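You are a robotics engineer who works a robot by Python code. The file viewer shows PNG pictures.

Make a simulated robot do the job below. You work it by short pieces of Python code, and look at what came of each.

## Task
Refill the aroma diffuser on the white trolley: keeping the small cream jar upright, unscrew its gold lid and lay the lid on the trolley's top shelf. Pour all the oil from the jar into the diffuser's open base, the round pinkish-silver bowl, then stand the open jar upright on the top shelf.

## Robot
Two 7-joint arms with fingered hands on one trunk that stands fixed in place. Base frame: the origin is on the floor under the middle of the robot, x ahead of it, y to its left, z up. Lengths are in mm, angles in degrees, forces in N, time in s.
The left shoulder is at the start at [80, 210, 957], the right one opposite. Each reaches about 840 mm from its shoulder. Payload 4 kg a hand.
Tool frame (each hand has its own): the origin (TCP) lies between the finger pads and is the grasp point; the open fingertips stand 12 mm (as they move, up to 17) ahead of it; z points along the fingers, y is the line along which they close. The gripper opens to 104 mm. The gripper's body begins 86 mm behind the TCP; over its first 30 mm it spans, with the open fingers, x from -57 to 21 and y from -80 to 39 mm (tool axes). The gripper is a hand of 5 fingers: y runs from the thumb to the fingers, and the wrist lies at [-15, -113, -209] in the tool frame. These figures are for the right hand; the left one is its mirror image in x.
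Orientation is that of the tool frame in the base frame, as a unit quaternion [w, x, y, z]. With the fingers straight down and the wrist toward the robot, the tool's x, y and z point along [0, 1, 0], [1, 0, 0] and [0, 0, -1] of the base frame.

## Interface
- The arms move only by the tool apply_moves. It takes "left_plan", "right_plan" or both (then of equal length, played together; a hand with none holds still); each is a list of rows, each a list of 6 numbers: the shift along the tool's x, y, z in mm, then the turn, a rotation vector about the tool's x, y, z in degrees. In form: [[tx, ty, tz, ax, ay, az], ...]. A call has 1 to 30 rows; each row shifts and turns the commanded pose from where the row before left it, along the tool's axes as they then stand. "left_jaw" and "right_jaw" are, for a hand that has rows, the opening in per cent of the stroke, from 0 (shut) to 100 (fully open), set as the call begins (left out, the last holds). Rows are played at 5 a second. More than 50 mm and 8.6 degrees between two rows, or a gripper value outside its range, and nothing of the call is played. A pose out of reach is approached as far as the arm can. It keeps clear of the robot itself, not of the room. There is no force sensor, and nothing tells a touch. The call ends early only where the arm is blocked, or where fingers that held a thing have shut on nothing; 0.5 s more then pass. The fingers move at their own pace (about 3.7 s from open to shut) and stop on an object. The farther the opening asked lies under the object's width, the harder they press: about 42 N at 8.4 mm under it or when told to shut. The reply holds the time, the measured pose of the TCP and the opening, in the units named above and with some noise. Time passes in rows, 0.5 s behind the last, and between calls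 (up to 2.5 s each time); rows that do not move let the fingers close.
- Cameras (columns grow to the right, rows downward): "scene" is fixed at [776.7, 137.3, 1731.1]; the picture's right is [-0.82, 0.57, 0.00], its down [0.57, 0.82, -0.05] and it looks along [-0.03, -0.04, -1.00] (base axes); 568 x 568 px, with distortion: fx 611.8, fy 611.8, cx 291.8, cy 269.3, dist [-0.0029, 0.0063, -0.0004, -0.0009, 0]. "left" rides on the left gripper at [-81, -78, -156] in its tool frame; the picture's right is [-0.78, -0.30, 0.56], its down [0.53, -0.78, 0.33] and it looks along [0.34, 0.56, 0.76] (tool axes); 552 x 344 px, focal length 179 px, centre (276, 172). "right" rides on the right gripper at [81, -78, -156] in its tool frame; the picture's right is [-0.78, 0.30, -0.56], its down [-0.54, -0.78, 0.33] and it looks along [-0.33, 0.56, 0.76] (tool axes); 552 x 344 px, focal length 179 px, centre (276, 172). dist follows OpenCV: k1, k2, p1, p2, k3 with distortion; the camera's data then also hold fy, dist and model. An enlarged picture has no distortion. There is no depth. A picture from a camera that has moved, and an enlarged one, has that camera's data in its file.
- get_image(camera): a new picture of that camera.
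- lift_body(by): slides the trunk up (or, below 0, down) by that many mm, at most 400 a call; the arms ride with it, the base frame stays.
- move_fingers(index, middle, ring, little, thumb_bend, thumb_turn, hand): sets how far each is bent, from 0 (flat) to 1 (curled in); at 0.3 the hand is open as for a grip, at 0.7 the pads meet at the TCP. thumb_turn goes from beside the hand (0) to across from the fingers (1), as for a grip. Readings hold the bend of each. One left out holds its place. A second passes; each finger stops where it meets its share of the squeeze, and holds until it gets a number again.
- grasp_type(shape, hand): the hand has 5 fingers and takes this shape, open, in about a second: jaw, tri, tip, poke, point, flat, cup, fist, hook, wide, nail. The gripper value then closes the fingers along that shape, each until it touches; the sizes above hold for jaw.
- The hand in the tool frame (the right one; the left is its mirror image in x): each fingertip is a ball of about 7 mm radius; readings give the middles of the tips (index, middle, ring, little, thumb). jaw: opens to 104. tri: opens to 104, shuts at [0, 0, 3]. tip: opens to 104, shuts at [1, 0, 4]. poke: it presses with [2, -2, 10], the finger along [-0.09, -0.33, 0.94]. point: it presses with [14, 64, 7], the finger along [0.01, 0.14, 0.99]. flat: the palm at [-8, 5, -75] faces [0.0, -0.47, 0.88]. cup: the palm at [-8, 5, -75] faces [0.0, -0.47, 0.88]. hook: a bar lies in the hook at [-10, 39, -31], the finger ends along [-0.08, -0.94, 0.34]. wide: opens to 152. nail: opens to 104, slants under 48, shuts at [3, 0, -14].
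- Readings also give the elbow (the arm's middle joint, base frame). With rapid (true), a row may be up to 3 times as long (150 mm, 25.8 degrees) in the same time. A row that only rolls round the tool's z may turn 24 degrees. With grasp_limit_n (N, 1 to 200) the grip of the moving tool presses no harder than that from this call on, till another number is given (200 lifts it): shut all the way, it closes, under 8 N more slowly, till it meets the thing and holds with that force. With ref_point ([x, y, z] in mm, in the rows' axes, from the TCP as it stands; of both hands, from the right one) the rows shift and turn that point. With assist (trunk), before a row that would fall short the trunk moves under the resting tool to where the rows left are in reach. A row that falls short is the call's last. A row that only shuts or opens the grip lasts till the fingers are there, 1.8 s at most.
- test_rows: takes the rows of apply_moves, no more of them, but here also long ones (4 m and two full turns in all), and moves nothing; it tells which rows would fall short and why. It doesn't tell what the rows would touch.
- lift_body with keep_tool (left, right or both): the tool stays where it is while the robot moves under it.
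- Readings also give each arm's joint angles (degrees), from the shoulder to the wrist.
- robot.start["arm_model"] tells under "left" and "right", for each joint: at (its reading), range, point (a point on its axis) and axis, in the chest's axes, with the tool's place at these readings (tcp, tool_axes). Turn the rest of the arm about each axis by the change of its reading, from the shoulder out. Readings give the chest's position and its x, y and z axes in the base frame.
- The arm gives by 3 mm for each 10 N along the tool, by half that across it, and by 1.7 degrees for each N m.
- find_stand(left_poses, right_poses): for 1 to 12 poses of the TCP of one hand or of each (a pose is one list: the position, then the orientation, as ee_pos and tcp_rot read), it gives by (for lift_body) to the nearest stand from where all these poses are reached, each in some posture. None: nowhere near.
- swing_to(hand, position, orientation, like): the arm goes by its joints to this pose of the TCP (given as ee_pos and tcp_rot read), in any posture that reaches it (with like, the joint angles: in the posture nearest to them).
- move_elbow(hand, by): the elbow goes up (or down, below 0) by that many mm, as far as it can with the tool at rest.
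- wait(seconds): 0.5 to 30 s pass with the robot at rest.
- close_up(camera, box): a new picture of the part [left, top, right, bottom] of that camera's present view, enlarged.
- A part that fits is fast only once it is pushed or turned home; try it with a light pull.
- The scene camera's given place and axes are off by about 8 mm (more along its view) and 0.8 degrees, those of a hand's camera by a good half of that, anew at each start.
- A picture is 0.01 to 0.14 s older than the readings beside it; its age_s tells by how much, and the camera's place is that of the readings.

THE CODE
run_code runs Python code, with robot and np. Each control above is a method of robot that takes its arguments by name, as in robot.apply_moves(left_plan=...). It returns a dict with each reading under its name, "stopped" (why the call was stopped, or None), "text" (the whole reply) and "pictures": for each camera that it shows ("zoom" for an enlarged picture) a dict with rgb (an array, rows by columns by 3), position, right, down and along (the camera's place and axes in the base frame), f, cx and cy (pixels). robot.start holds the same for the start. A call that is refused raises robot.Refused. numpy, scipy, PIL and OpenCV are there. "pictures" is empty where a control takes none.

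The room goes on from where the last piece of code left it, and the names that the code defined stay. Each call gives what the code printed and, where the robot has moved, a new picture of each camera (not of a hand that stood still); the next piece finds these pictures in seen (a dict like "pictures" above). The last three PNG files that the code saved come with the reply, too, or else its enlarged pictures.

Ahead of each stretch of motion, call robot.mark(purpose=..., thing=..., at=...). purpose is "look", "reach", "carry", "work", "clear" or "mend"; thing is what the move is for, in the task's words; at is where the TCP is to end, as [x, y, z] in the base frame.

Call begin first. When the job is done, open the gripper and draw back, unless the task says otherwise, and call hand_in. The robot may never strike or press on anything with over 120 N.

Request:
begin()

```text
The code runs in /workdir/runs/start0.
t: 0.0
left_ee_pos: [418.9, 319.8, 932.0]
left_tcp_rot: [0.0, 0.707, 0.707, -0.001]
left_opening: 103.5
left_shape: jaw
left_bend: [0.3, 0.3, 0.3, 0.3, 0.3, 0.97]
left_fingertips: [[-6.0, 58.2, 3.7], [11.3, 58.2, 4.0], [27.8, 59.6, 0.2], [42.9, 56.5, -19.0], [0.3, -58.8, 2.8]]
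left_joint angles: [63.5, 82.2, -34.0, 109.1, 74.1, -115.3, 28.5]
left_elbow: [205.0, 477.3, 898.1]
right_ee_pos: [576.4, -135.1, 955.6]
right_tcp_rot: [0.0, 0.707, 0.707, -0.001]
right_opening: 103.4
right_shape: jaw
right_bend: [0.3, 0.3, 0.3, 0.3, 0.3, 0.97]
right_fingertips: [[5.8, 58.4, 2.1], [-10.6, 58.6, 4.2], [-28.4, 59.1, 0.1], [-43.2, 57.3, -18.9], [0.2, -59.4, 2.1]]
right_joint angles: [-25.0, 82.2, 22.7, 79.1, -34.6, -115.4, -13.6]
right_elbow: [344.9, -77.9, 898.2]
trunk travel left (down, up): [-332.0, 508.0]
chest position: [2.0, 1.3, 955.9]
chest axes: [[1.0, 0.0004, -0.0027], [-0.0004, 1.0, -0.0012], [0.0027, 0.0012, 1.0]]
at 0 s; pictures: scene, right, left
```

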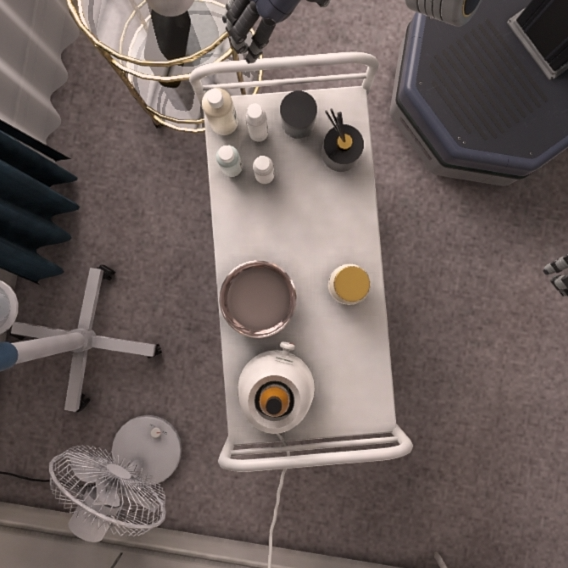

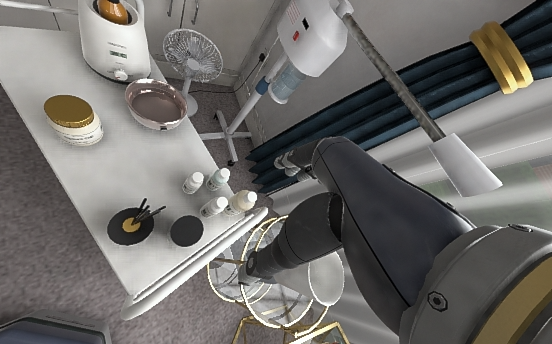

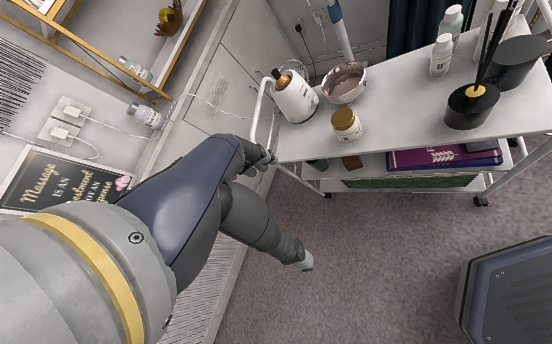

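```python
import pprint
s=robot.start
for k,v in s.items():
    if k not in('pictures','text'): print(k, v)
for c,p in s['pictures'].items():
    print(c,{k:(v if k!='rgb' else v.shape) for k,v in p.items()})
from PIL import Image
z1=robot.close_up(camera='scene',box=[200,240,400,440])
z2=robot.close_up(camera='right',box=[30,60,200,166])
z3=robot.close_up(camera='left',box=[260,50,420,150])
for z in (z1,z2,z3):
    print({k:(v if k!='rgb' else v.shape) for k,v in z['pictures']['zoom'].items()})
```

```text
stopped None
t 0.0
left_ee_pos [418.9, 319.8, 932.0]
left_tcp_rot [0.0, 0.707, 0.707, -0.001]
left_opening 103.5
left_shape jaw
left_bend [0.3, 0.3, 0.3, 0.3, 0.3, 0.97]
left_fingertips [[-6.0, 58.2, 3.7], [11.3, 58.2, 4.0], [27.8, 59.6, 0.2], [42.9, 56.5, -19.0], [0.3, -58.8, 2.8]]
left_joint angles [63.5, 82.2, -34.0, 109.1, 74.1, -115.3, 28.5]
left_elbow [205.0, 477.3, 898.1]
right_ee_pos [576.4, -135.1, 955.6]
right_tcp_rot [0.0, 0.707, 0.707, -0.001]
right_opening 103.4
right_shape jaw
right_bend [0.3, 0.3, 0.3, 0.3, 0.3, 0.97]
right_fingertips [[5.8, 58.4, 2.1], [-10.6, 58.6, 4.2], [-28.4, 59.1, 0.1], [-43.2, 57.3, -18.9], [0.2, -59.4, 2.1]]
right_joint angles [-25.0, 82.2, 22.7, 79.1, -34.6, -115.4, -13.6]
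right_elbow [344.9, -77.9, 898.2]
trunk travel left (down, up) [-332.0, 508.0]
chest position [2.0, 1.3, 955.9]
chest axes [[1.0, 0.0004, -0.0027], [-0.0004, 1.0, -0.0012], [0.0027, 0.0012, 1.0]]
arm_model {'left': {'at': [63.54, 82.21, -34.02, 109.14, 74.06, -115.34, 28.5], 'range': [[-107.0, 107.0], [-66.0, 124.0], [-147.0, 147.0], [2.0, 147.0], [-164.0, 164.0], [-115.0, 115.0], [-172.0, 172.0]], 'point': [[77.2, 208.8, 70.6], [77.4, 208.9, 0.6], [117.2, 288.7, -11.4], [199.0, 478.0, -55.9], [222.9, 420.7, 20.0], [299.1, 332.5, 187.5], [341.4, 332.6, 131.8]], 'axis': [[-0.0027, -0.0012, 1.0], [0.8953, -0.4455, 0.0019], [-0.4418, -0.8872, 0.1333], [0.7098, -0.4365, -0.5529], [-0.3735, 0.4323, -0.8208], [-0.3794, -0.8786, -0.2901], [-0.6053, -0.0015, 0.796]], 'slides': [False, False, False, False, False, False, False], 'tcp': [413.5, 317.9, -21.3], 'tool_axes': [[-0.0004, 1.0, 0.0015], [1.0, 0.0004, 0.0043], [0.0043, 0.0015, -1.0]]}, 'right': {'at': [-25.04, 82.23, 22.73, 79.11, -34.55, -115.43, -13.63], 'range': [[-107.0, 107.0], [-66.0, 124.0], [-147.0, 147.0], [2.0, 147.0], [-164.0, 164.0], [-115.0, 115.0], [-172.0, 172.0]], 'point': [[77.2, -211.2, 70.1], [77.4, -211.1, 0.1], [158.2, -173.4, -11.9], [341.4, -79.3, -57.9], [366.9, -109.2, 31.9], [456.4, -152.8, 210.0], [498.8, -152.7, 154.3]], 'axis': [[0.0027, 0.0012, -1.0], [0.4233, -0.906, 0.0001], [0.898, 0.4195, -0.1323], [0.3441, -0.8573, -0.3829], [0.4388, -0.2137, 0.8728], [-0.1873, -0.9717, -0.1437], [0.6053, 0.001, -0.796]], 'slides': [False, False, False, False, False, False, False], 'tcp': [570.8, -137.5, 1.3], 'tool_axes': [[-0.0002, 1.0, 0.0011], [1.0, 0.0002, 0.0044], [0.0044, 0.0011, -1.0]]}}
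scene {'position': array([ 776.7,  137.3, 1731.1]), 'right': array([-0.8192,  0.5735,  0.    ]), 'down': array([ 0.5727,  0.8181, -0.053 ]), 'along': array([-0.0304, -0.0434, -0.9986]), 'f': 611.8, 'cx': 291.8, 'cy': 269.3, 'fy': 611.8, 'dist': array([-0.0029,  0.0063, -0.0004, -0.0009,  0.    ]), 'model': 'radial', 'age_s': 0.111, 'rgb': (568, 568, 3)}
right {'position': array([ 495.9,  -54.7, 1110.3]), 'right': array([ 0.297 , -0.7749,  0.5579]), 'down': array([-0.7768, -0.5359, -0.3308]), 'along': array([ 0.5553, -0.3351, -0.7612]), 'f': 178.7, 'cx': 276.0, 'cy': 172.0, 'age_s': 0.141, 'rgb': (344, 552, 3)}
left {'position': array([ 341.8,  239.5, 1087.8]), 'right': array([-0.2951, -0.7765, -0.5567]), 'down': array([-0.7774,  0.5339, -0.3326]), 'along': array([ 0.5555,  0.3347, -0.7612]), 'f': 178.7, 'cx': 276.0, 'cy': 172.0, 'age_s': 0.115, 'rgb': (344, 552, 3)}
{'position': array([ 776.7,  137.3, 1731.1]), 'right': array([-0.8192,  0.5735,  0.    ]), 'down': array([ 0.5727,  0.8181, -0.053 ]), 'along': array([-0.0304, -0.0434, -0.9986]), 'f': 1735.5, 'cx': 260.3, 'cy': 83.1, 'age_s': 0.111, 'rgb': (568, 568, 3)}
{'position': array([ 495.9,  -54.7, 1110.3]), 'right': array([ 0.297 , -0.7749,  0.5579]), 'down': array([-0.7768, -0.5359, -0.3308]), 'along': array([ 0.5553, -0.3351, -0.7612]), 'f': 579.9, 'cx': 798.5, 'cy': 363.5, 'age_s': 0.141, 'rgb': (344, 552, 3)}
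{'position': array([ 341.8,  239.5, 1087.8]), 'right': array([-0.2951, -0.7765, -0.5567]), 'down': array([-0.7774,  0.5339, -0.3326]), 'along': array([ 0.5555,  0.3347, -0.7612]), 'f': 614.7, 'cx': 55.8, 'cy': 419.7, 'age_s': 0.115, 'rgb': (344, 552, 3)}
at 0 s; pictures: 002_zoom.png, 003_zoom.png, 004_zoom.png
```

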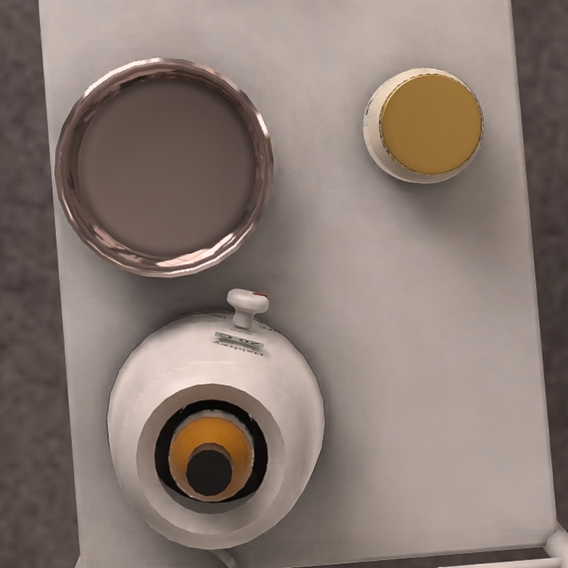

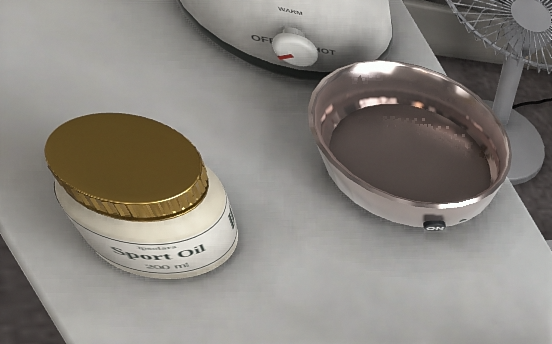

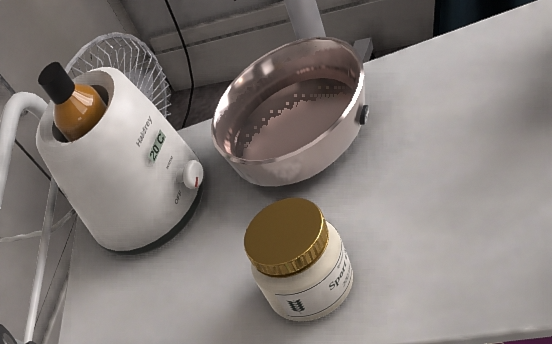

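```python
import numpy as np, cv2
from scipy.spatial.transform import Rotation as Rot
np.set_printoptions(precision=2,suppress=True)
def ray(p,u,v):
    d=p['along']+p['right']*(u-p['cx'])/p['f']+p['down']*(v-p['cy'])/p['f']
    return np.array(p['position']),d/np.linalg.norm(d)
def proj(p,X):
    d=np.atleast_2d(X)-p['position']; z=d@p['along']
    return np.c_[p['cx']+p['f']*(d@p['right'])/z,p['cy']+p['f']*(d@p['down'])/z]
def tri(*obs):
    A=np.zeros((3,3));b=np.zeros(3);R=[ray(*o) for o in obs]
    for o,d in R:
        M=np.eye(3)-np.outer(d,d);A+=M;b+=M@o
    X=np.linalg.solve(A,b)
    return X,[round(float(np.linalg.norm(np.cross(X-o,d))),1) for o,d in R]
def onz(p,u,v,z):
    o,d=ray(p,u,v);return o+d*(z-o[2])/d[2]
Z1,Z2,Z3=[z['pictures']['zoom'] for z in (z1,z2,z3)]
print('lid',tri((Z1,431,124),(Z2,125,157),(Z3,283.5,231)))
print('bowl',tri((Z1,164,167),(Z2,410,133),(Z3,288,101)))
S0=s['pictures']
za=robot.close_up(camera='scene',box=[303,238,397,332])['pictures']['zoom']
zb=robot.close_up(camera='right',box=[28,90,120,148])['pictures']['zoom']
zc=robot.close_up(camera='left',box=[300,96,392,154])['pictures']['zoom']
```

```text
lid (array([664.35, 183.1 , 683.58]), [15.7, 13.7, 2.6])
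bowl (array([811.75, 112.15, 647.5 ]), [17.5, 18.6, 3.5])
at 0 s; pictures: 005_zoom.png, 006_zoom.png, 007_zoom.png
```

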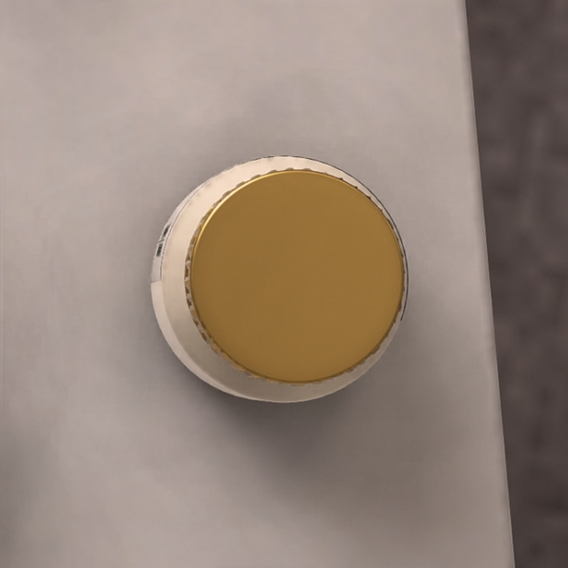

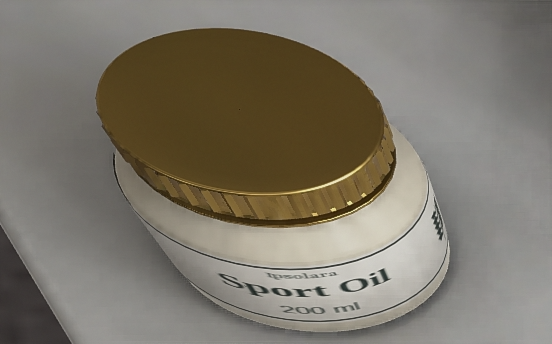

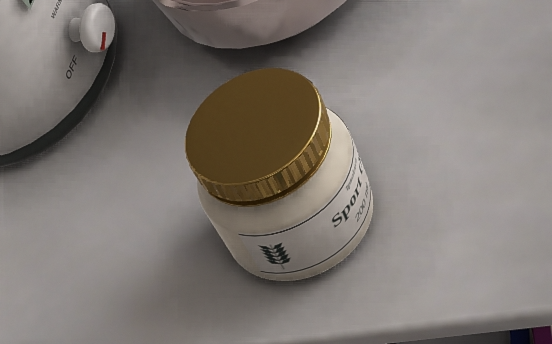

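```python
zd=robot.close_up(camera='scene',box=[205,0,299,94])['pictures']['zoom']
ze=robot.close_up(camera='scene',box=[474,228,568,322])['pictures']['zoom']
zf=robot.close_up(camera='scene',box=[185,40,385,240])['pictures']['zoom']
def Rq(q): return Rot.from_quat([q[1],q[2],q[3],q[0]]).as_matrix()
def qR(R):
    q=Rot.from_matrix(R).as_quat(); return [float(q[3]),float(q[0]),float(q[1]),float(q[2])]
def tips(r,h): return np.array(r[h+'_ee_pos'])+np.array(r[h+'_fingertips'])@Rq(r[h+'_tcp_rot']).T
print(tips(s,'right'),proj(zd,tips(s,'right')))
print(tips(s,'left'),proj(ze,tips(s,'left')))
```

```text
[[ 634.8  -129.3   953.41]
 [ 634.99 -145.71  951.33]
 [ 635.5  -163.5   955.46]
 [ 633.73 -178.27  974.48]
 [ 517.   -134.9   953.58]] [[353.02 422.36]
 [309.16 365.26]
 [258.7  292.31]
 [218.9  193.37]
 [786.77  93.47]]
[[477.09 313.79 928.23]
 [477.09 331.09 927.9 ]
 [478.5  347.6  931.68]
 [475.43 362.73 950.86]
 [360.1  320.1  929.28]] [[492.05 319.63]
 [538.48 384.77]
 [586.2  450.72]
 [681.93 501.3 ]
 [943.1   35.95]]
at 0 s; pictures: 008_zoom.png, 009_zoom.png, 010_zoom.png
```

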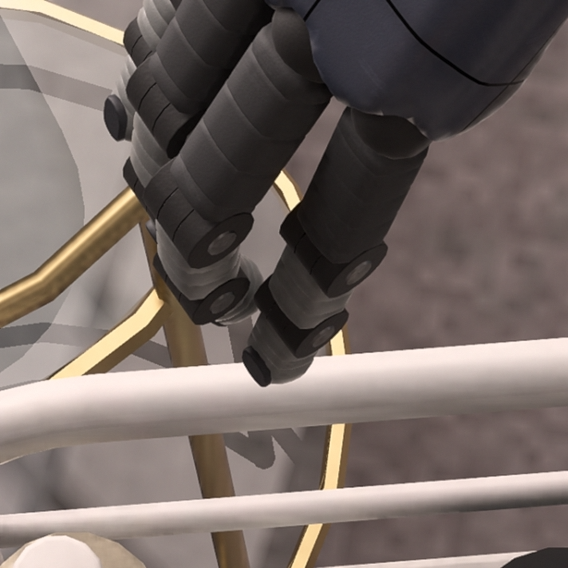

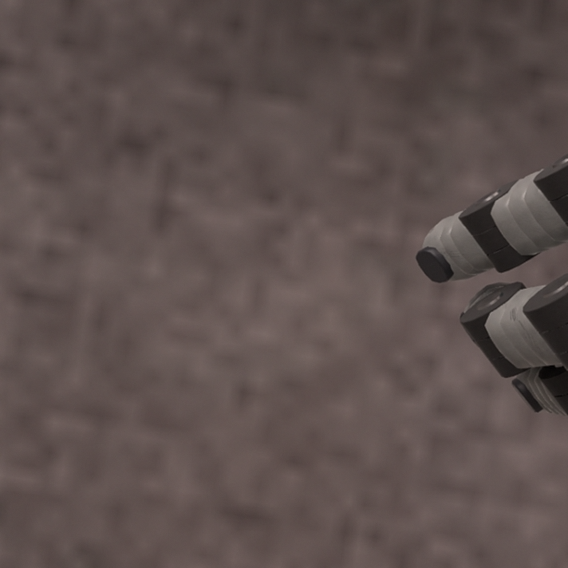

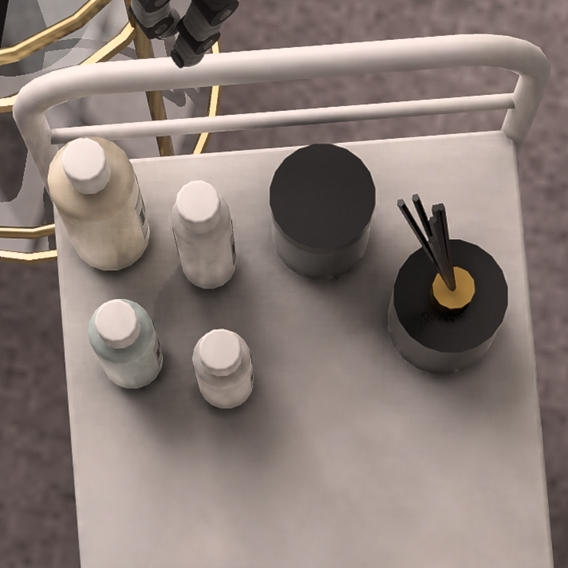

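```python
zg=robot.close_up(camera='right',box=[95,150,280,265])['pictures']['zoom']
zh=robot.close_up(camera='left',box=[352,0,552,135])['pictures']['zoom']
zi=robot.close_up(camera='left',box=[180,125,420,275])['pictures']['zoom']
print(proj(zi,tips(s,'left')))
```

```text
[[204.75  84.79]
 [181.32 102.23]
 [154.7  113.78]
 [111.17 121.71]
 [273.63 319.53]]
at 0 s; pictures: 011_zoom.png, 012_zoom.png, 013_zoom.png
```

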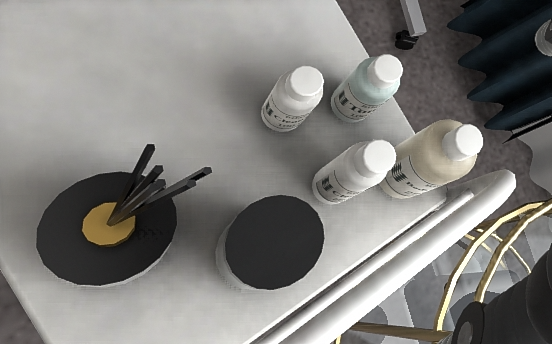

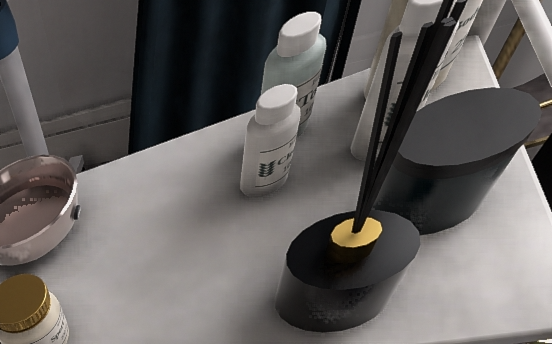

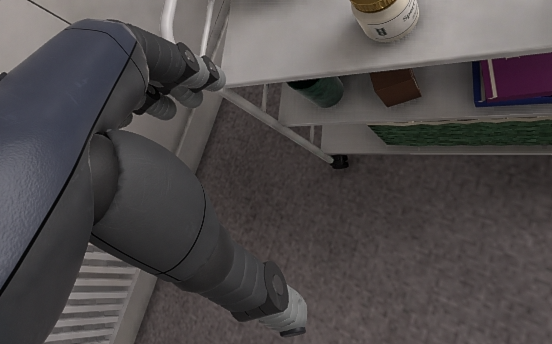

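```python
from scipy.optimize import least_squares
def corr(p,x):
    # x: 3 shift (camera axes), 3 rot deg (camera axes)
    C=np.c_[p['right'],p['down'],p['along']]
    q=dict(p); C2=C@Rot.from_rotvec(np.radians(x[3:6])).as_matrix()
    q['position']=p['position']+C@x[:3]; q['right'],q['down'],q['along']=C2.T
    return q
pts={
'lid':[('s',za,297.5,276.5),('r',zb,240,109),('l',zc,257,125.5)],
'bowl':[('s',Z1,164,167),('r',Z2,410,131),('l',Z3,287,99)],
'b1':[('s',zf,220,349.5),('r',zg,307.5,80.5),('l',zh,277.5,96)],
'b2':[('s',zf,116,321),('r',zg,388,69),('l',zh,302,24)],
'b3':[('s',zf,197,201),('r',zg,379,156.5)],
'b4':[('s',zf,83.5,159.5),('r',zg,468,139)],
'cup':[('s',zf,322.5,196),('r',zg,275,241),('l',zh,468,126)],
'reed':[('s',zf,453,287.5),('r',zg,108.5,223.5),('l',zh,357,233)],
}
known=[('s',zd,tips(s,'right')[0],280,355),('s',zd,tips(s,'right')[1],232,290),('s',ze,tips(s,'left')[0],447,252),('s',ze,tips(s,'left')[1],492,312),
('l',zi,tips(s,'left')[0],210,78),('l',zi,tips(s,'left')[4],287,314)]
names=list(pts)
def res(x):
    c={'s':x[:6],'r':x[6:12],'l':x[12:18]};r=[]
    r+=list(c['s']/[8,8,12,.8,.8,.8])+list(c['r']/[4.5,4.5,6,.45,.45,.45])+list(c['l']/[4.5,4.5,6,.45,.45,.45])
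    for i,n in enumerate(names):
        X=x[18+3*i:21+3*i]
        for k,p,u,v in pts[n]: r+=list((proj(corr(p,c[k]),X)[0]-[u,v])/1.5)
    for k,p,X,u,v in known: r+=list((proj(corr(p,c[k]),X)[0]-[u,v])/(7 if k=='s' else 4))
    return np.array(r)
x0=np.r_[np.zeros(18),np.concatenate([tri(*[o[1:] for o in pts[n]])[0] for n in names])]
o=least_squares(res,x0);x=o.x
CC={'s':x[:6],'r':x[6:12],'l':x[12:18]};print(CC,o.cost)
sd=np.sqrt(np.diag(np.linalg.inv(o.jac.T@o.jac)))
for i,n in enumerate(names):print(n,x[18+3*i:21+3*i],sd[18+3*i:21+3*i])
print(o.fun)
```

```text
{'s': array([ 7.22,  7.34, 11.43, -0.3 ,  0.4 ,  0.52]), 'r': array([ 2.04, -2.84,  9.33, -0.06,  0.76,  0.04]), 'l': array([-3.87,  2.01, -3.72, -0.2 , -0.51,  0.42])} 21.17396919831738
lid [670.18 190.04 671.85] [1.83 1.4  4.51]
bowl [816.29 117.36 644.47] [2.62 1.62 5.47]
b1 [676.01 -66.65 681.93] [2.09 1.96 5.19]
b2 [ 717.08 -114.93  691.16] [2.23 2.22 5.36]
b3 [ 638.57 -138.95  715.57] [1.98 2.31 5.52]
b4 [ 680.03 -192.19  731.61] [2.05 2.62 5.38]
cup [ 565.97 -111.92  661.39] [2.05 2.29 5.49]
reed [535.71 -17.56 667.02] [1.89 1.78 5.02]
[ 0.9   0.92  0.95 -0.37  0.5   0.66  0.45 -0.63  1.55 -0.14  1.68  0.1
 -0.86  0.45 -0.62 -0.45 -1.14  0.94 -0.87 -0.68 -0.48  0.31 -1.14  0.27
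  1.59 -0.34  2.27  0.45 -1.92  0.39 -0.69  0.47 -1.09 -0.49  1.21 -0.04
 -0.35  0.06 -0.63 -0.71  0.8   0.19  0.1   0.1   0.17  0.06  0.01  0.01
  0.02  0.01  0.44  0.01  0.54 -0.01 -0.11  0.07  0.    0.79 -0.03 -0.22
  0.82  0.02 -0.21 -0.68  0.21  0.37  0.6   0.15  0.92  0.92  1.38  0.53
  0.09 -1.61]
at 0 s; pictures: none, as the robot has not moved
```

```python
def circ(c,r,n=120):
    a=np.linspace(0,2*np.pi,n);return np.c_[c[0]+r*np.cos(a),c[1]+r*np.sin(a),np.full(n,c[2])]
def draw(p,curves,fn,sc=2,dots=()):
    im=cv2.resize(np.ascontiguousarray(p['rgb']).astype(np.uint8),None,fx=sc,fy=sc,interpolation=cv2.INTER_CUBIC)
    cols=[(255,0,0),(0,255,0),(0,100,255),(255,0,255),(0,255,255),(255,255,0)]
    for i,c in enumerate(curves):
        q=((proj(p,c)+.5)*sc-.5).round().astype(np.int32);cv2.polylines(im,[q],False,cols[i%6],1,cv2.LINE_AA)
    for d in dots:
        q=((proj(p,d)[0]+.5)*sc-.5).round().astype(int);cv2.circle(im,tuple(int(t) for t in q),4,(255,0,0),1)
    Image.fromarray(im).save(fn)
def fitc(obs,c,r,free):
    # obs: list of (pic,[(u,v)...]); free: subset of 'xyzr'
    v0=np.r_[c,r].astype(float);ix=['xyzr'.index(k) for k in free]
    def f(y):
        v=v0.copy();v[ix]=y;o=[]
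        for p,uv in obs:
            q=proj(p,circ(v[:3],v[3],721))
            for w in uv:
                w=np.array(w,float);i=np.argmin(np.linalg.norm(q[:-1]-w,axis=1));t=q[i+1]-q[i];t/=np.linalg.norm(t)
                d=w-q[i];o.append(t[0]*d[1]-t[1]*d[0])
        return o
    o=least_squares(f,v0[ix],diff_step=1e-5);v0[ix]=o.x
    return v0,np.abs(o.fun).max().round(1)
A,B,C=corr(za,CC['s']),corr(zb,CC['r']),corr(zc,CC['l'])
lt,e=fitc([(A,[(191,277),(297,170),(404,276),(297,383)]),(B,[(97,95),(210,28),(384,130),(275,193),(160,169),(330,61)]),(C,[(186,143),(275,68),(327,112),(232,184),(295,163),(225,85)])],[670,190,672],30,'xyzr');print('lid top',lt,e)
lb,e=fitc([(B,[(280,222),(200,213),(350,207),(393,165)]),(C,[(245,202),(290,191),(322,160),(210,192)])],lt[:3]-[0,0,14],31,'z');print('lid bot',lb,e)
l1,e=fitc([(B,[(300,264),(220,255),(380,249),(427,200),(150,219)]),(C,[(270,235),(240,234),(310,217),(345,178)])],lt[:3]-[0,0,30],35,'zr');print('label top',l1,e)
l2,e=fitc([(B,[(320,322),(250,314),(390,307),(445,260)]),(C,[(290,271),(262,270),(330,254),(365,220)])],lt[:3]-[0,0,60],35,'zr');print('label bot',l2,e)
jb,e=fitc([(B,[(320,333),(260,326),(390,318),(440,285)]),(C,[(290,281),(265,279),(330,267),(360,239)])],lt[:3]-[0,0,60],34,'z');print('bot',jb,e)
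cs=[circ(v[:3],v[3]) for v in (lt,lb,l1,l2,jb)]
draw(A,cs,'a.png');draw(B,cs,'b.png');draw(C,cs,'c.png')
A1,B1,C1=corr(Z1,CC['s']),corr(Z2,CC['r']),corr(Z3,CC['l'])
bw,e=fitc([(A1,[(55,167),(164,58),(273,167),(164,277)]),(B1,[(309,105),(380,61),(511,160),(450,209),(360,180),(470,92)]),(C1,[(211,133),(320,38),(366,70),(250,164),(320,132),(250,68)])],[816,117,644],68,'xyzr');print('bowl',bw,e)
bb,e=fitc([(B1,[(440,232),(390,222),(350,200)]),(C1,[(270,186),(310,178),(340,158)])],bw[:3]-[0,0,40],64,'z');print('bowl bot',bb,e)
Ss,Sr,Sl=[corr(S0[k],CC[k[0]]) for k in('scene','right','left')]
print('corner',tri((corr(Z1,CC['s']),553,531),(corr(zi,CC['l']),221,87)))
for uv in [(205,100),(366,87),(395,428),(228,436)]:print(onz(Ss,*uv,600))
print('warmer',tri((A1,209,472),(C1,49,73)),onz(A1,216,430,640),tri((A1,247,299),(B1,293,48),(C1,194,176)))
```

```text
lid top [671.15 189.64 670.9   30.09] 5.9
lid bot [671.15 189.64 655.67  31.  ] 2.5
label top [671.15 189.64 635.52  35.86] 5.6
label bot [671.15 189.64 602.96  39.62] 3.1
bot [671.15 189.64 581.32  34.  ] 5.4
bowl [819.   116.26 642.43  67.1 ] 6.3
bowl bot [819.   116.26 602.43  64.  ] 3.6
corner (array([750.84, 457.82, 579.49]), [3.1, 3.1])
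[ 685.84 -241.77  600.  ]
[427.93 -88.48 600.  ]
[752.66 450.31 600.  ]
[1006.62  285.96  600.  ]
warmer (array([887.17, 268.3 , 780.27]), [0.6, 0.6]) [885.56 267.35 640.  ] (array([824.43, 214.65, 633.13]), [1.4, 1.4, 1.7])
at 0 s; pictures: a.png, b.png, c.png
```

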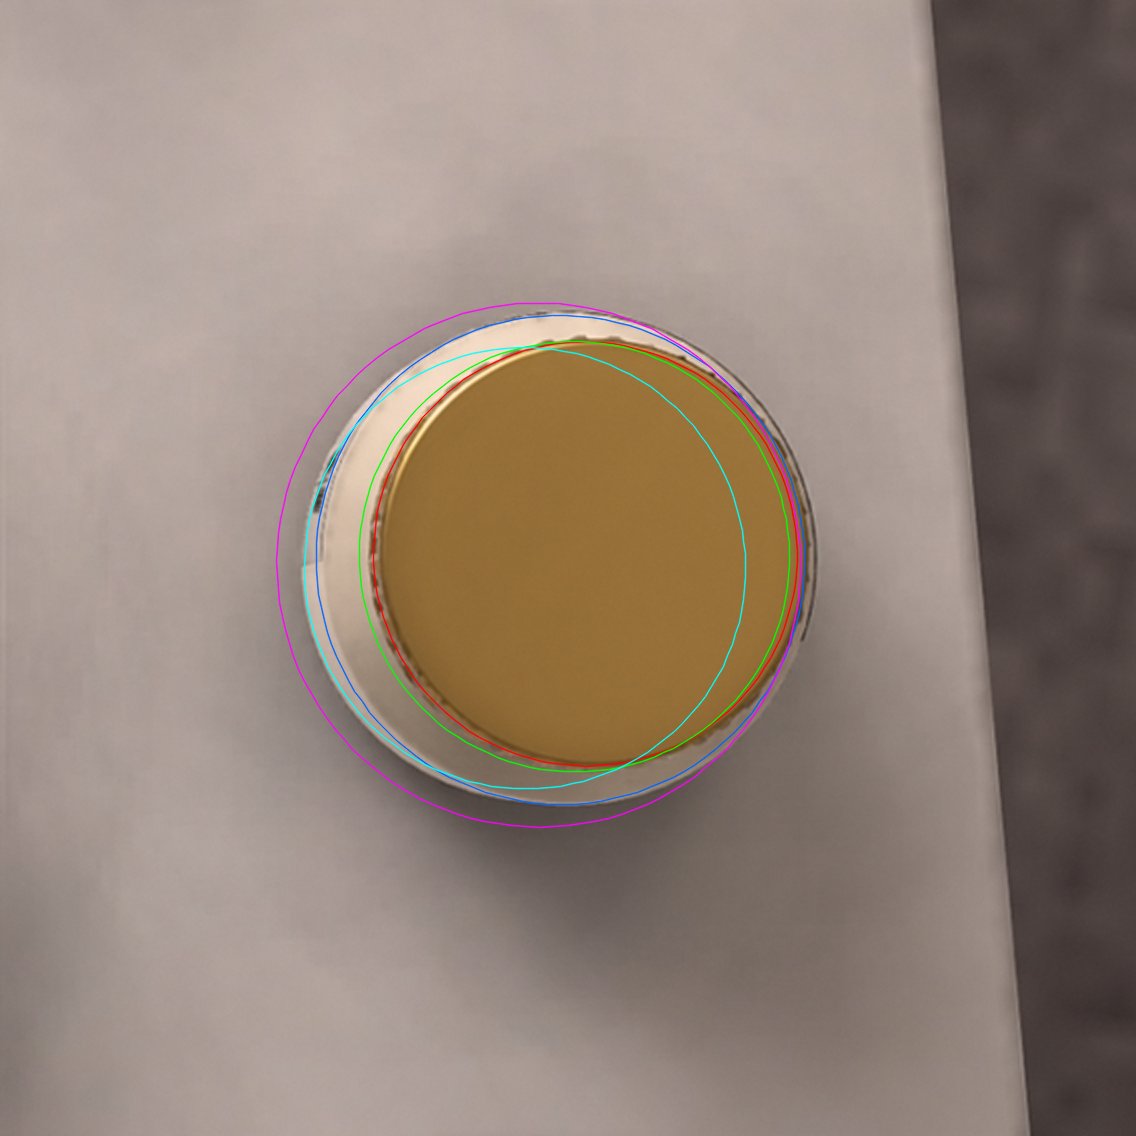

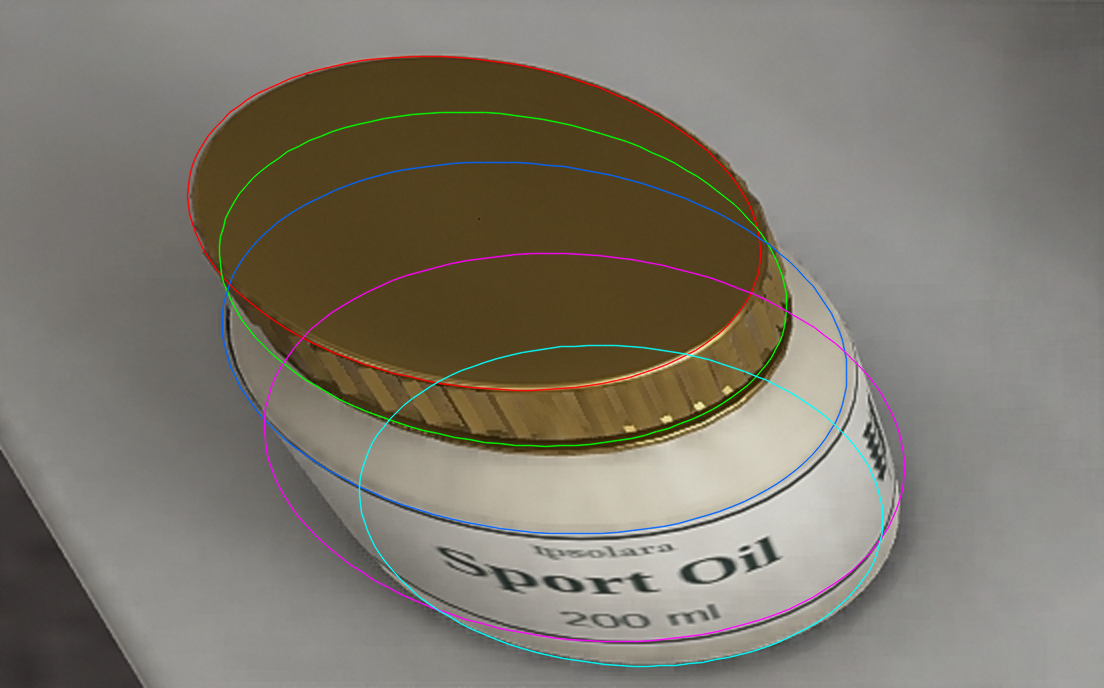

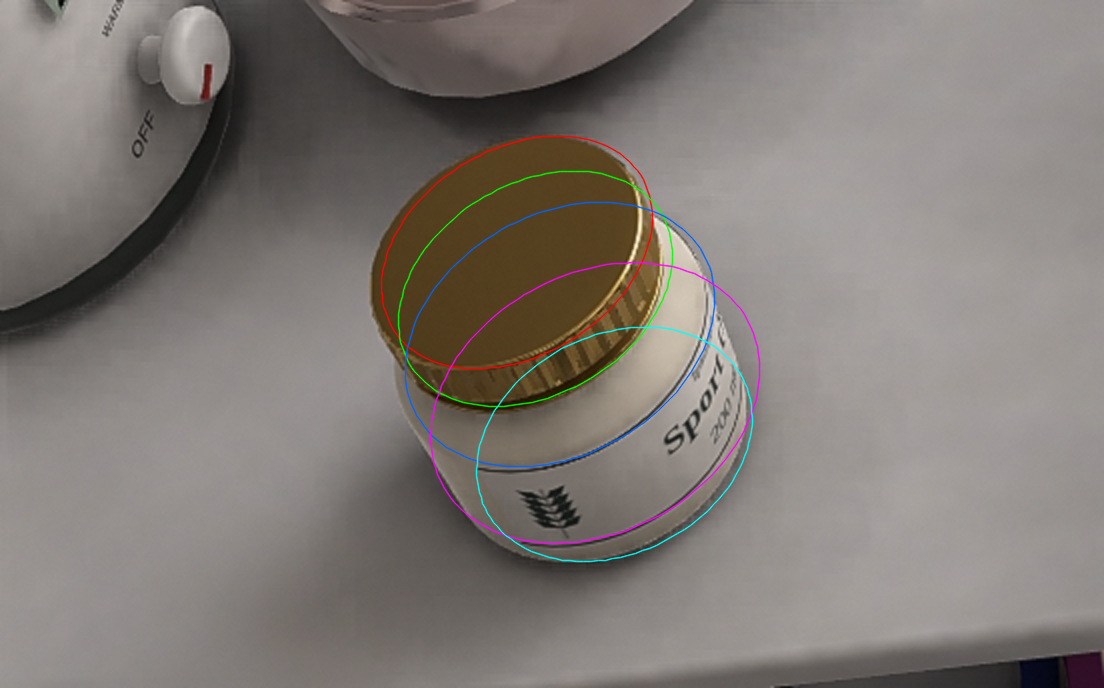

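```python
G,H,F=corr(zg,CC['r']),corr(zh,CC['l']),corr(zf,CC['s'])
print('reeds',tri((F,401,202),(G,207,171)),tri((F,415,197),(G,207,171)),tri((F,440,207),(G,160,170)),tri((G,150,147),(H,396,34)))
print('rail',tri((F,25,95),(G,505,180)))
print('warmer top',fitc([(A1,[(136,460),(210,384),(286,460),(210,537)]),(C1,[(105,68),(36,127),(55,155),(105,125)])],[886,267,735],45,'xyzr'))
def Rz(a): return Rot.from_euler('z',a,degrees=True).as_matrix()
def Rv(v): return Rot.from_rotvec(np.radians(v)).as_matrix()
def side(psi,pitch):
    return Rz(psi)@Rv([0,pitch,0])@np.array([[0,0,1],[0,1,0],[-1,0,0.]])
def top(yaw): return Rz(yaw)@np.array([[0,1,0],[1,0,0],[0,0,-1.]])
def pose(r,h): return np.array(r[h+'_ee_pos'],float),Rq(r[h+'_tcp_rot'])
def rows(P0,Ps):
    out=[];p,R=P0
    for q,Q in Ps:
        out.append([float(t) for t in np.r_[R.T@(np.array(q)-p),np.degrees(Rot.from_matrix(R.T@Q).as_rotvec())]]);p,R=np.array(q,float),Q
    return out
L0,R0=pose(s,'left'),pose(s,'right')
J=np.array([670,190,635.])
for psi in(-15,-30,-45):
    R=side(psi,15)
    t=robot.test_rows(left_plan=rows(L0,[(J-110*R[:,2],R),(J,R)]))
    print(psi,t)
```

```text
reeds (array([561.82, -50.24, 803.32]), [0.2, 0.2]) (array([558.21, -48.11, 814.88]), [2.6, 2.6]) (array([550.59, -33.87, 817.94]), [0.8, 0.8]) (array([561.3 , -23.56, 804.28]), [1.0, 1.0])
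rail (array([ 682.57, -255.99,  692.6 ]), [1.9, 1.9])
warmer top (array([888.09, 269.55, 732.19,  43.54]), np.float64(4.6))
-15 {'stopped': None, 'text': 'left hand would fall short: row 2 (row 2: joint 1 at its end (1 is at the shoulder); short by 59.0 mm and 0.0 degrees; another posture of the arm reaches the last pose; with assist the robot looks for a place from which the rows are in reach)\nleft fingertips at the last pose, as now bent (base frame): [[688.0, 245.0, 642.0], [685.0, 247.0, 625.0], [678.0, 250.0, 610.0], [655.0, 253.0, 600.0], [656.0, 132.0, 636.0]]', 'left hand would fall short': 'row 2 (row 2: joint 1 at its end (1 is at the shoulder); short by 59.0 mm and 0.0 degrees; another posture of the arm reaches the last pose; with assist the robot looks for a place from which the rows are in reach)', 'left fingertips at the last pose, as now bent (base frame)': [[688.0, 245.0, 642.0], [685.0, 247.0, 625.0], [678.0, 250.0, 610.0], [655.0, 253.0, 600.0], [656.0, 132.0, 636.0]], 'pictures': {}}
-30 {'stopped': None, 'text': 'every row is in reach\nleft fingertips at the last pose, as now bent (base frame): [[702.0, 238.0, 642.0], [699.0, 241.0, 625.0], [693.0, 246.0, 610.0], [672.0, 254.0, 600.0], [641.0, 138.0, 636.0]]', 'every row is in reach': '', 'left fingertips at the last pose, as now bent (base frame)': [[702.0, 238.0, 642.0], [699.0, 241.0, 625.0], [693.0, 246.0, 610.0], [672.0, 254.0, 600.0], [641.0, 138.0, 636.0]], 'pictures': {}}
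-45 {'stopped': None, 'text': 'every row is in reach\nleft fingertips at the last pose, as now bent (base frame): [[713.0, 228.0, 642.0], [711.0, 231.0, 625.0], [706.0, 238.0, 610.0], [688.0, 251.0, 600.0], [629.0, 147.0, 636.0]]', 'every row is in reach': '', 'left fingertips at the last pose, as now bent (base frame)': [[713.0, 228.0, 642.0], [711.0, 231.0, 625.0], [706.0, 238.0, 610.0], [688.0, 251.0, 600.0], [629.0, 147.0, 636.0]], 'pictures': {}}
at 0 s; pictures: scene
```

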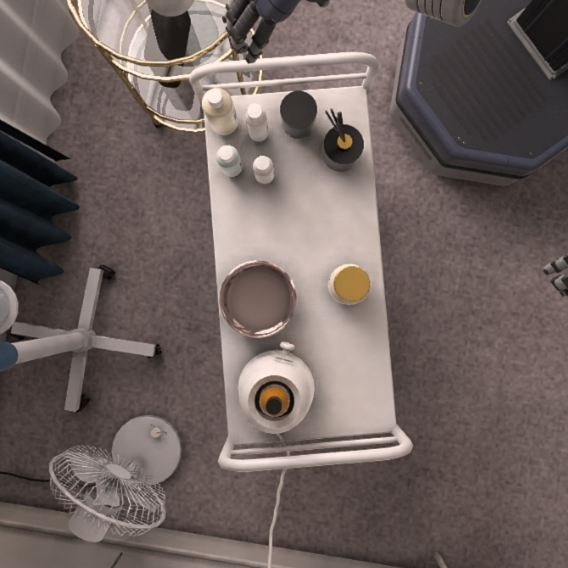

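```python
AM=s['arm_model']; CH0=np.array(s['chest position']); CA=np.array(s['chest axes']).T
def rod(a,t):
    K=np.array([[0,-a[2],a[1]],[a[2],0,-a[0]],[-a[1],a[0],0]]);return np.eye(3)+np.sin(t)*K+(1-np.cos(t))*K@K
MD={h:dict(at=np.array(AM[h]['at']),lim=np.array(AM[h]['range']),P=np.array(AM[h]['point']),A=np.array([np.array(a)/np.linalg.norm(a) for a in AM[h]['axis']]),t=np.array(AM[h]['tcp']),T=np.array(AM[h]['tool_axes']).T) for h in AM}
def fk(h,q,dz=0):
    m=MD[h];R=CA.copy();t=CH0+[0,0,dz];P=[];Ax=[]
    for i in range(7):
        P.append(R@m['P'][i]+t);Ax.append(R@m['A'][i])
        Ri=rod(m['A'][i],np.radians(q[i]-m['at'][i]));t=t+R@(m['P'][i]-Ri@m['P'][i]);R=R@Ri
    return R@m['t']+t,R@m['T'],np.array(P),np.array(Ax)
def ik(h,p,R,q,dz=0,it=40,k=0.1):
    q=np.array(q,float);lim=MD[h]['lim'];mid=lim.mean(1);hw=(lim[:,1]-lim[:,0])/2
    for n in range(it):
        t,T,P,Ax=fk(h,q,dz);e=np.r_[(p-t)/300,Rot.from_matrix(R@T.T).as_rotvec()]
        if n>3 and np.linalg.norm(e)<1e-3:break
        Jm=np.r_[np.cross(Ax,t-P).T/300,Ax.T];w=np.ones(7)
        for _ in range(3):
            Jw=Jm*w;Ji=Jw.T@np.linalg.inv(Jw@Jw.T+1e-4*np.eye(6))
            dq=Ji@e+(w*((np.eye(7)-Ji@Jw)@(-k*((q-mid)/hw)**3)) if n<3 else 0)
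            dq=np.degrees(dq);dq*=min(1,15/max(1e-9,np.abs(dq).max()))
            bad=((q+dq<lim[:,0])|(q+dq>lim[:,1]))&((q<=lim[:,0]+.01)|(q>=lim[:,1]-.01))&(w>0)
            if not bad.any():break
            w[bad]=0
        q=np.clip(q+dq,lim[:,0],lim[:,1])
    return q,np.linalg.norm(e)*300
qL0,qR0=np.array(s['left_joint angles']),np.array(s['right_joint angles'])
print(fk('left',qL0)[0],fk('right',qR0)[0])
import time;t0=time.time()
for P in ([670,190,664],[600,120,700],[560,120,720],[500,120,720],[450,100,720],[400,80,720],[450,0,900]):
  for dz in (0,100,200):
    P=np.array(P,float);y0=30
    d=dz+max(0,P[2]-720)
    q0,e=ik('right',P,top(y0),qR0,d,100)
    if e>1: print(P,dz,'no',round(e));continue
    rg=[]
    for sg in(-1,1):
        q=q0;y=y0
        while abs(y-y0)<300:
            q2,e=ik('right',P,top(y+sg*6),q,d)
            if e>1 or np.abs(q2-q).max()>30:break
            q=q2;y+=sg*6
        rg.append((y,q.round()))
    print(P,d,rg)
print(time.time()-t0)
```

```text
[415.52 319.02 933.2 ] [ 573.   -136.44  955.65]
[670. 190. 664.] 0 no 4
[670. 190. 664.] 100 no 24
[670. 190. 664.] 200 no 58
[600. 120. 700.] 0 [(-48, array([-45.,  81.,  24.,  10., -61., -89.,  89.])), (96, array([-24.,  79.,  23.,  14.,  14., -83., -78.]))]
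[600. 120. 700.] 100 [(-42, array([-43.,  75.,  22.,   3., -59., -76.,  93.])), (90, array([-24.,  72.,  23.,   8.,  15., -69., -80.]))]
[600. 120. 700.] 200 [(-18, array([-43.,  59.,  21.,  13., -56., -55.,  74.])), (72, array([-25.,  64.,  27.,   4.,  12., -48., -70.]))]
[560. 120. 720.] 0 [(-66, array([ -46.,   87.,   31.,    2.,  -66., -101.,  108.])), (120, array([-24.,  86.,  15.,   2.,  21., -93., -96.]))]
[560. 120. 720.] 100 [(-54, array([-49.,  71.,  27.,  15., -62., -89.,  99.])), (108, array([-25.,  71.,  16.,  15.,  22., -84., -91.]))]
[560. 120. 720.] 200 [(-42, array([-47.,  65.,  24.,   7., -62., -72.,  99.])), (96, array([-24.,  65.,  19.,   6.,  21., -65., -89.]))]
[500. 120. 720.] 0 [(-84, array([ -53.,   83.,   42.,   13.,  -73., -114.,  121.])), (150, array([ -28.,   86.,   -4.,    2.,   36., -107., -117.]))]
[500. 120. 720.] 100 [(-78, array([ -52.,   74.,   35.,    9.,  -65., -103.,  123.])), (138, array([ -27.,   72.,    1.,   12.,   34.,  -97., -111.]))]
[500. 120. 720.] 200 [(-60, array([-53.,  62.,  28.,  12., -61., -86., 114.])), (120, array([ -27.,   60.,    8.,   14.,   30.,  -81., -103.]))]
[450. 100. 720.] 0 [(-114, array([ -56.,   92.,  114.,   21., -133., -115.,  147.])), (186, array([ -27.,   89., -101.,   16.,  124., -115., -139.]))]
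[450. 100. 720.] 100 [(-120, array([ -46.,   77.,   54.,    2.,  -64., -114.,  163.])), (180, array([ -32.,   75.,  -27.,    7.,   48., -111., -142.]))]
[450. 100. 720.] 200 [(-90, array([-52.,  65.,  35.,   6., -57., -99., 141.])), (156, array([ -30.,   67.,   -8.,    2.,   37.,  -92., -131.]))]
[400.  80. 720.] 0 [(-150, array([ -60.,   96.,  116.,   42., -119., -115.,  172.])), (240, array([ -27.,   96., -113.,   45.,  117., -115., -171.]))]
[400.  80. 720.] 100 [(-144, array([ -60.,   76.,   90.,   35.,  -90., -115.,  168.])), (240, array([ -27.,   77.,  -94.,   39.,   90., -114., -172.]))]
[400.  80. 720.] 200 [(-132, array([ -52.,   63.,   53.,   15.,  -54., -109.,  171.])), (222, array([ -37.,   64.,  -64.,   14.,   64., -108., -172.]))]
[450.   0. 900.] 180.0 [(-162, array([ -49.,   96.,  113.,   44., -118., -115.,  169.])), (228, array([ -13.,   96., -111.,   48.,  116., -115., -170.]))]
[450.   0. 900.] 280.0 [(-162, array([ -48.,   77.,   92.,   38.,  -89., -115.,  171.])), (228, array([ -13.,   77.,  -93.,   42.,   88., -115., -171.]))]
[450.   0. 900.] 380.0 [(-150, array([ -41.,   64.,   70.,   19.,  -68., -108.,  172.])), (210, array([ -24.,   60.,  -45.,   19.,   44., -111., -172.]))]
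1.385692834854126
at 0 s; pictures: none, as the robot has not moved
```

```python
SH=587.; BOWL=np.array([818,117,643.]); WARM=np.array([887,268.])
def handpts(h,op=73):
    # right hand model, mirrored for left: spheres (x,y,z,r)
    y=op/2+7;S=[]
    for x,dzz in((6,0),(-11,0),(-28,-4),(-44,-18)):
        S+=[(x,y,4+dzz,8),(x,y+2,-15+dzz,11),(x*1.05,y,-35+dzz*.7,12),(x*1.1,28,-75,14)]
    S+=[(0,-y,3,8),(0,-y,-20,11),(0,-y+2,-45,14),(0,-38,-75,20),(0,-40,-105,25),(-35,-40,-110,25),(-15,0,-100,30),(-15,-70,-150,42),(-15,-113,-209,48),(81,-78,-156,30)]
    S=np.array(S,float)
    if h=='left':S[:,0]*=-1
    return S
def dcyl(P,c,r,z1):
    a=np.linalg.norm(P[:,:2]-c[:2],axis=1)-r;b=P[:,2]-z1
    return np.where((a>0)&(b>0),np.hypot(a,b),np.maximum(a,b))
U=np.array([324.8,538.8]);U/=np.linalg.norm(U);N=np.array([U[1],-U[0]]);O=np.array([424,-91.])
def clear(h,p,R,op=73,q=None,dz=0):
    S=handpts(h,op);P=p+S[:,:3]@R.T;r=S[:,3]
    if q is not None:
        JP=fk(h,q,dz)[2];E=np.array([JP[5]+(JP[3]-JP[5])*t for t in np.linspace(0,1,6)]);P=np.r_[P,E];r=np.r_[r,[58]*6]
    a=np.maximum(-(P[:,:2]-O)@N,0);b=P[:,2]-SH
    d={'shelf':np.where(a>0,np.hypot(a,np.maximum(b,0)),b),'bowl':dcyl(P,BOWL,68,643),'warm':np.minimum(dcyl(P,WARM,68,735),dcyl(P,WARM,25,782)),'reed':np.minimum(dcyl(P,np.array([536,-18]),38,660),dcyl(P,np.array([548,-32]),25,820)),'bott':np.minimum(dcyl(P,np.array([676,-67]),20,683),dcyl(P,np.array([639,-139]),20,717))}
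    return {k:int((v-r).min()) for k,v in d.items()}
def pourpose(Rg,lipoff,beta,tilt,lip):
    # Rg: hand orientation with the jar upright; lipoff: lip - TCP (base) when upright
    T=Rv(tilt*np.array([-np.sin(np.radians(beta)),np.cos(np.radians(beta)),0]))
    return lip-T@lipoff,T@Rg
def dirv(b):return np.array([np.cos(np.radians(b)),np.sin(np.radians(b)),0])
def slerp(R1,R2,t): return R1@Rot.from_rotvec(Rot.from_matrix(R1.T@R2).as_rotvec()*t).as_matrix()
def follow(h,q,P0,P1,dz=0,n=12):
    em=0
    for t in np.linspace(0,1,n+1)[1:]:
        q,e=ik(h,P0[0]+(P1[0]-P0[0])*t,slerp(P0[1],P1[1],t),q,dz);em=max(em,e)
    return q,em
PIT=18
qg,e=follow('left',qL0,L0,(J,side(-45,PIT)));print(qg,e,clear('left',J,side(-45,PIT),73,qg))
for dz in(0,):
 for psi in(-75,-60,-45,-30,-15,0):
  for phi in(-60,-45,-30,-15,0,60,90,120):
    beta=psi+phi;Rg=side(psi,PIT);off=28*dirv(beta)+[0,0,34]
    q=qg;Pp=(J,side(-45,PIT));em=0;cl={};tm=None
    for tl in range(20,141,10):
        lip=BOWL-20*dirv(beta)+[0,0,np.interp(tl,[20,60,90,140],[100,60,30,22])]
        Pn=pourpose(Rg,off,beta,tl,lip);q,e=follow('left',q,Pp,Pn,dz,6 if tl==20 else 1);Pp=Pn
        if e>2:break
        tm=tl
        for k,v in clear('left',*Pn,73,q,dz).items():cl[k]=min(cl.get(k,999),v)
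    print(dz,psi,phi,beta,tm,cl,q.round())
```

```text
[ 37.13  21.13 -43.1   73.28  26.2  -13.67  66.61] 4.558936240299039e-06 {'shelf': 2, 'bowl': 74, 'warm': 113, 'reed': 158, 'bott': 198}
0 -75 -60 -135 None {} [  10.   74. -122.    2.   37.   36.  134.]
0 -75 -45 -120 None {} [  10.   75. -134.    2.   39.   36.  142.]
0 -75 -30 -105 None {} [ 11.  75. -41.   2. 114. -38. -26.]
0 -75 -15 -90 100 {'shelf': 91, 'bowl': 35, 'warm': -31, 'reed': 74, 'bott': 95} [-14.  80. -86.   2.  24. -45.  34.]
0 -75 0 -75 60 {'shelf': 99, 'bowl': 50, 'warm': -17, 'reed': 184, 'bott': 216} [ -3.  86. -72.   2.  58. -50.  26.]
0 -75 60 -15 40 {'shelf': 75, 'bowl': 22, 'warm': 38, 'reed': 196, 'bott': 169} [  6.  84. -51.   2.  80. -69.  43.]
0 -75 90 15 40 {'shelf': 63, 'bowl': 7, 'warm': 58, 'reed': 179, 'bott': 143} [  8.  77. -41.   2.  93. -64.  44.]
0 -75 120 45 50 {'shelf': 43, 'bowl': -12, 'warm': 65, 'reed': 178, 'bott': 125} [  6.  67. -23.   2. 109. -56.  36.]
0 -60 -60 -120 140 {'shelf': -7, 'bowl': 10, 'warm': -33, 'reed': 119, 'bott': 144} [  2.  62. -70.   2.  35.  51. -28.]
0 -60 -45 -105 140 {'shelf': 16, 'bowl': 17, 'warm': -33, 'reed': 54, 'bott': 86} [-26.  59.  70.  29. -67.  25. -52.]
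0 -60 -30 -90 130 {'shelf': 64, 'bowl': 25, 'warm': -23, 'reed': 4, 'bott': 23} [-19.  70. -80.   2. -26. -48.  51.]
0 -60 -15 -75 80 {'shelf': 95, 'bowl': 39, 'warm': -6, 'reed': 100, 'bott': 143} [-12.  81. -66.   2.  16. -50.  47.]
0 -60 0 -60 60 {'shelf': 99, 'bowl': 50, 'warm': 10, 'reed': 155, 'bott': 198} [ -7.  86. -56.   2.  31. -57.  47.]
0 -60 60 0 50 {'shelf': 74, 'bowl': 18, 'warm': 58, 'reed': 183, 'bott': 147} [  3.  85. -36.   2.  58. -71.  65.]
0 -60 90 30 60 {'shelf': 57, 'bowl': 4, 'warm': 77, 'reed': 171, 'bott': 126} [  6.  77. -25.   2.  75. -65.  71.]
0 -60 120 60 100 {'shelf': 32, 'bowl': -17, 'warm': 59, 'reed': 150, 'bott': 109} [  3.  63.  -1.   2. 108. -52.  70.]
0 -45 -60 -105 140 {'shelf': -7, 'bowl': 10, 'warm': -26, 'reed': 85, 'bott': 101} [-12.  54.  40.  19. -54.  39. -41.]
0 -45 -45 -90 140 {'shelf': 16, 'bowl': 17, 'warm': -14, 'reed': 16, 'bott': 44} [-11.  60. -47.  15. -80. -44.  66.]
0 -45 -30 -75 100 {'shelf': 81, 'bowl': 25, 'warm': 0, 'reed': 20, 'bott': 58} [-18.  75. -47.   2. -36. -53.  60.]
0 -45 -15 -60 80 {'shelf': 95, 'bowl': 39, 'warm': 17, 'reed': 63, 'bott': 139} [-15.  81. -42.   2. -12. -62.  60.]
0 -45 0 -45 60 {'shelf': 99, 'bowl': 50, 'warm': 31, 'reed': 115, 'bott': 180} [-10.  85. -35.   2.   3. -65.  65.]
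0 -45 60 15 60 {'shelf': 73, 'bowl': 18, 'warm': 76, 'reed': 123, 'bott': 129} [  0.  85. -15.   2.  34. -75.  86.]
0 -45 90 45 80 {'shelf': 56, 'bowl': 4, 'warm': 57, 'reed': 107, 'bott': 117} [  4.  76.   3.   2.  51. -64.  93.]
0 -45 120 75 140 {'shelf': 0, 'bowl': -17, 'warm': 85, 'reed': 93, 'bott': 94} [ -6.  55.  27.  13. 106. -42.  85.]
0 -30 -60 -90 140 {'shelf': -7, 'bowl': 10, 'warm': -9, 'reed': 34, 'bott': 60} [  -6.   56.  -45.   15. -111.  -44.   93.]
0 -30 -45 -75 110 {'shelf': 73, 'bowl': 17, 'warm': 5, 'reed': 4, 'bott': 20} [-19.  68. -29.   2. -79. -54.  75.]
0 -30 -30 -60 80 {'shelf': 85, 'bowl': 29, 'warm': 21, 'reed': 17, 'bott': 102} [-18.  76. -23.   2. -50. -61.  76.]
0 -30 -15 -45 70 {'shelf': 99, 'bowl': 43, 'warm': 35, 'reed': 50, 'bott': 160} [-16.  82. -20.   2. -32. -69.  75.]
0 -30 0 -30 60 {'shelf': 99, 'bowl': 50, 'warm': 48, 'reed': 80, 'bott': 163} [-13.  85. -16.   2. -20. -74.  80.]
0 -30 60 30 60 {'shelf': 73, 'bowl': 18, 'warm': 91, 'reed': 56, 'bott': 120} [ -3.  85.   9.   2.   7. -71. 103.]
0 -30 90 60 100 {'shelf': 56, 'bowl': 1, 'warm': 38, 'reed': 41, 'bott': 109} [  4.  74.  38.   2.  27. -61. 110.]
0 -30 120 90 100 {'shelf': 32, 'bowl': -17, 'warm': 90, 'reed': 34, 'bott': 87} [  4.  62. -90.  25.  97.  24. 172.]
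0 -15 -60 -75 110 {'shelf': 42, 'bowl': 10, 'warm': 12, 'reed': 4, 'bott': 27} [ -17.   63.  -31.    2. -100.  -56.   95.]
0 -15 -45 -60 80 {'shelf': 77, 'bowl': 21, 'warm': 25, 'reed': -7, 'bott': 64} [-20.  71. -13.   2. -78. -63.  94.]
0 -15 -30 -45 60 {'shelf': 93, 'bowl': 37, 'warm': 39, 'reed': 4, 'bott': 123} [-19.  78.  -7.   2. -60. -68.  97.]
0 -15 -15 -30 60 {'shelf': 102, 'bowl': 46, 'warm': 54, 'reed': 24, 'bott': 151} [-18.  82.  -5.   2. -46. -76.  93.]
0 -15 0 -15 50 {'shelf': 99, 'bowl': 50, 'warm': 67, 'reed': 19, 'bott': 147} [-16.  85.  -1.   2. -37. -77. 100.]
0 -15 60 45 70 {'shelf': 72, 'bowl': 17, 'warm': 101, 'reed': -4, 'bott': 113} [ -4.  85.  30.   2. -12. -72. 120.]
0 -15 90 75 130 {'shelf': 56, 'bowl': 1, 'warm': 59, 'reed': -14, 'bott': 89} [  4.  69.  72.   2.  18. -58. 121.]
0 -15 120 105 None {} [-25.  59.  24.  24. -86. -33. 172.]
0 0 -60 -60 60 {'shelf': 80, 'bowl': 24, 'warm': 32, 'reed': -10, 'bott': 50} [-20.  67. -12.   2. -90. -69. 124.]
0 0 -45 -45 50 {'shelf': 91, 'bowl': 35, 'warm': 46, 'reed': -23, 'bott': 76} [-21.  73.  -4.   2. -77. -73. 119.]
0 0 -30 -30 40 {'shelf': 103, 'bowl': 47, 'warm': 60, 'reed': -22, 'bott': 106} [-21.  78.  -0.   2. -66. -75. 122.]
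0 0 -15 -15 40 {'shelf': 103, 'bowl': 54, 'warm': 73, 'reed': -25, 'bott': 114} [-21.  81.   3.   2. -56. -79. 120.]
0 0 0 0 40 {'shelf': 99, 'bowl': 50, 'warm': 85, 'reed': -25, 'bott': 114} [-20.  84.   7.   2. -49. -80. 122.]
0 0 60 60 60 {'shelf': 73, 'bowl': 18, 'warm': 107, 'reed': -41, 'bott': 80} [-11.  85.  36.   2. -33. -65. 141.]
0 0 90 90 None {} [-29.  69.  40.  15. -98. -51. 172.]
0 0 120 120 None {} [-31.  61.  35.  20. -95. -45. 172.]
at 0 s; pictures: none, as the robot has not moved
```

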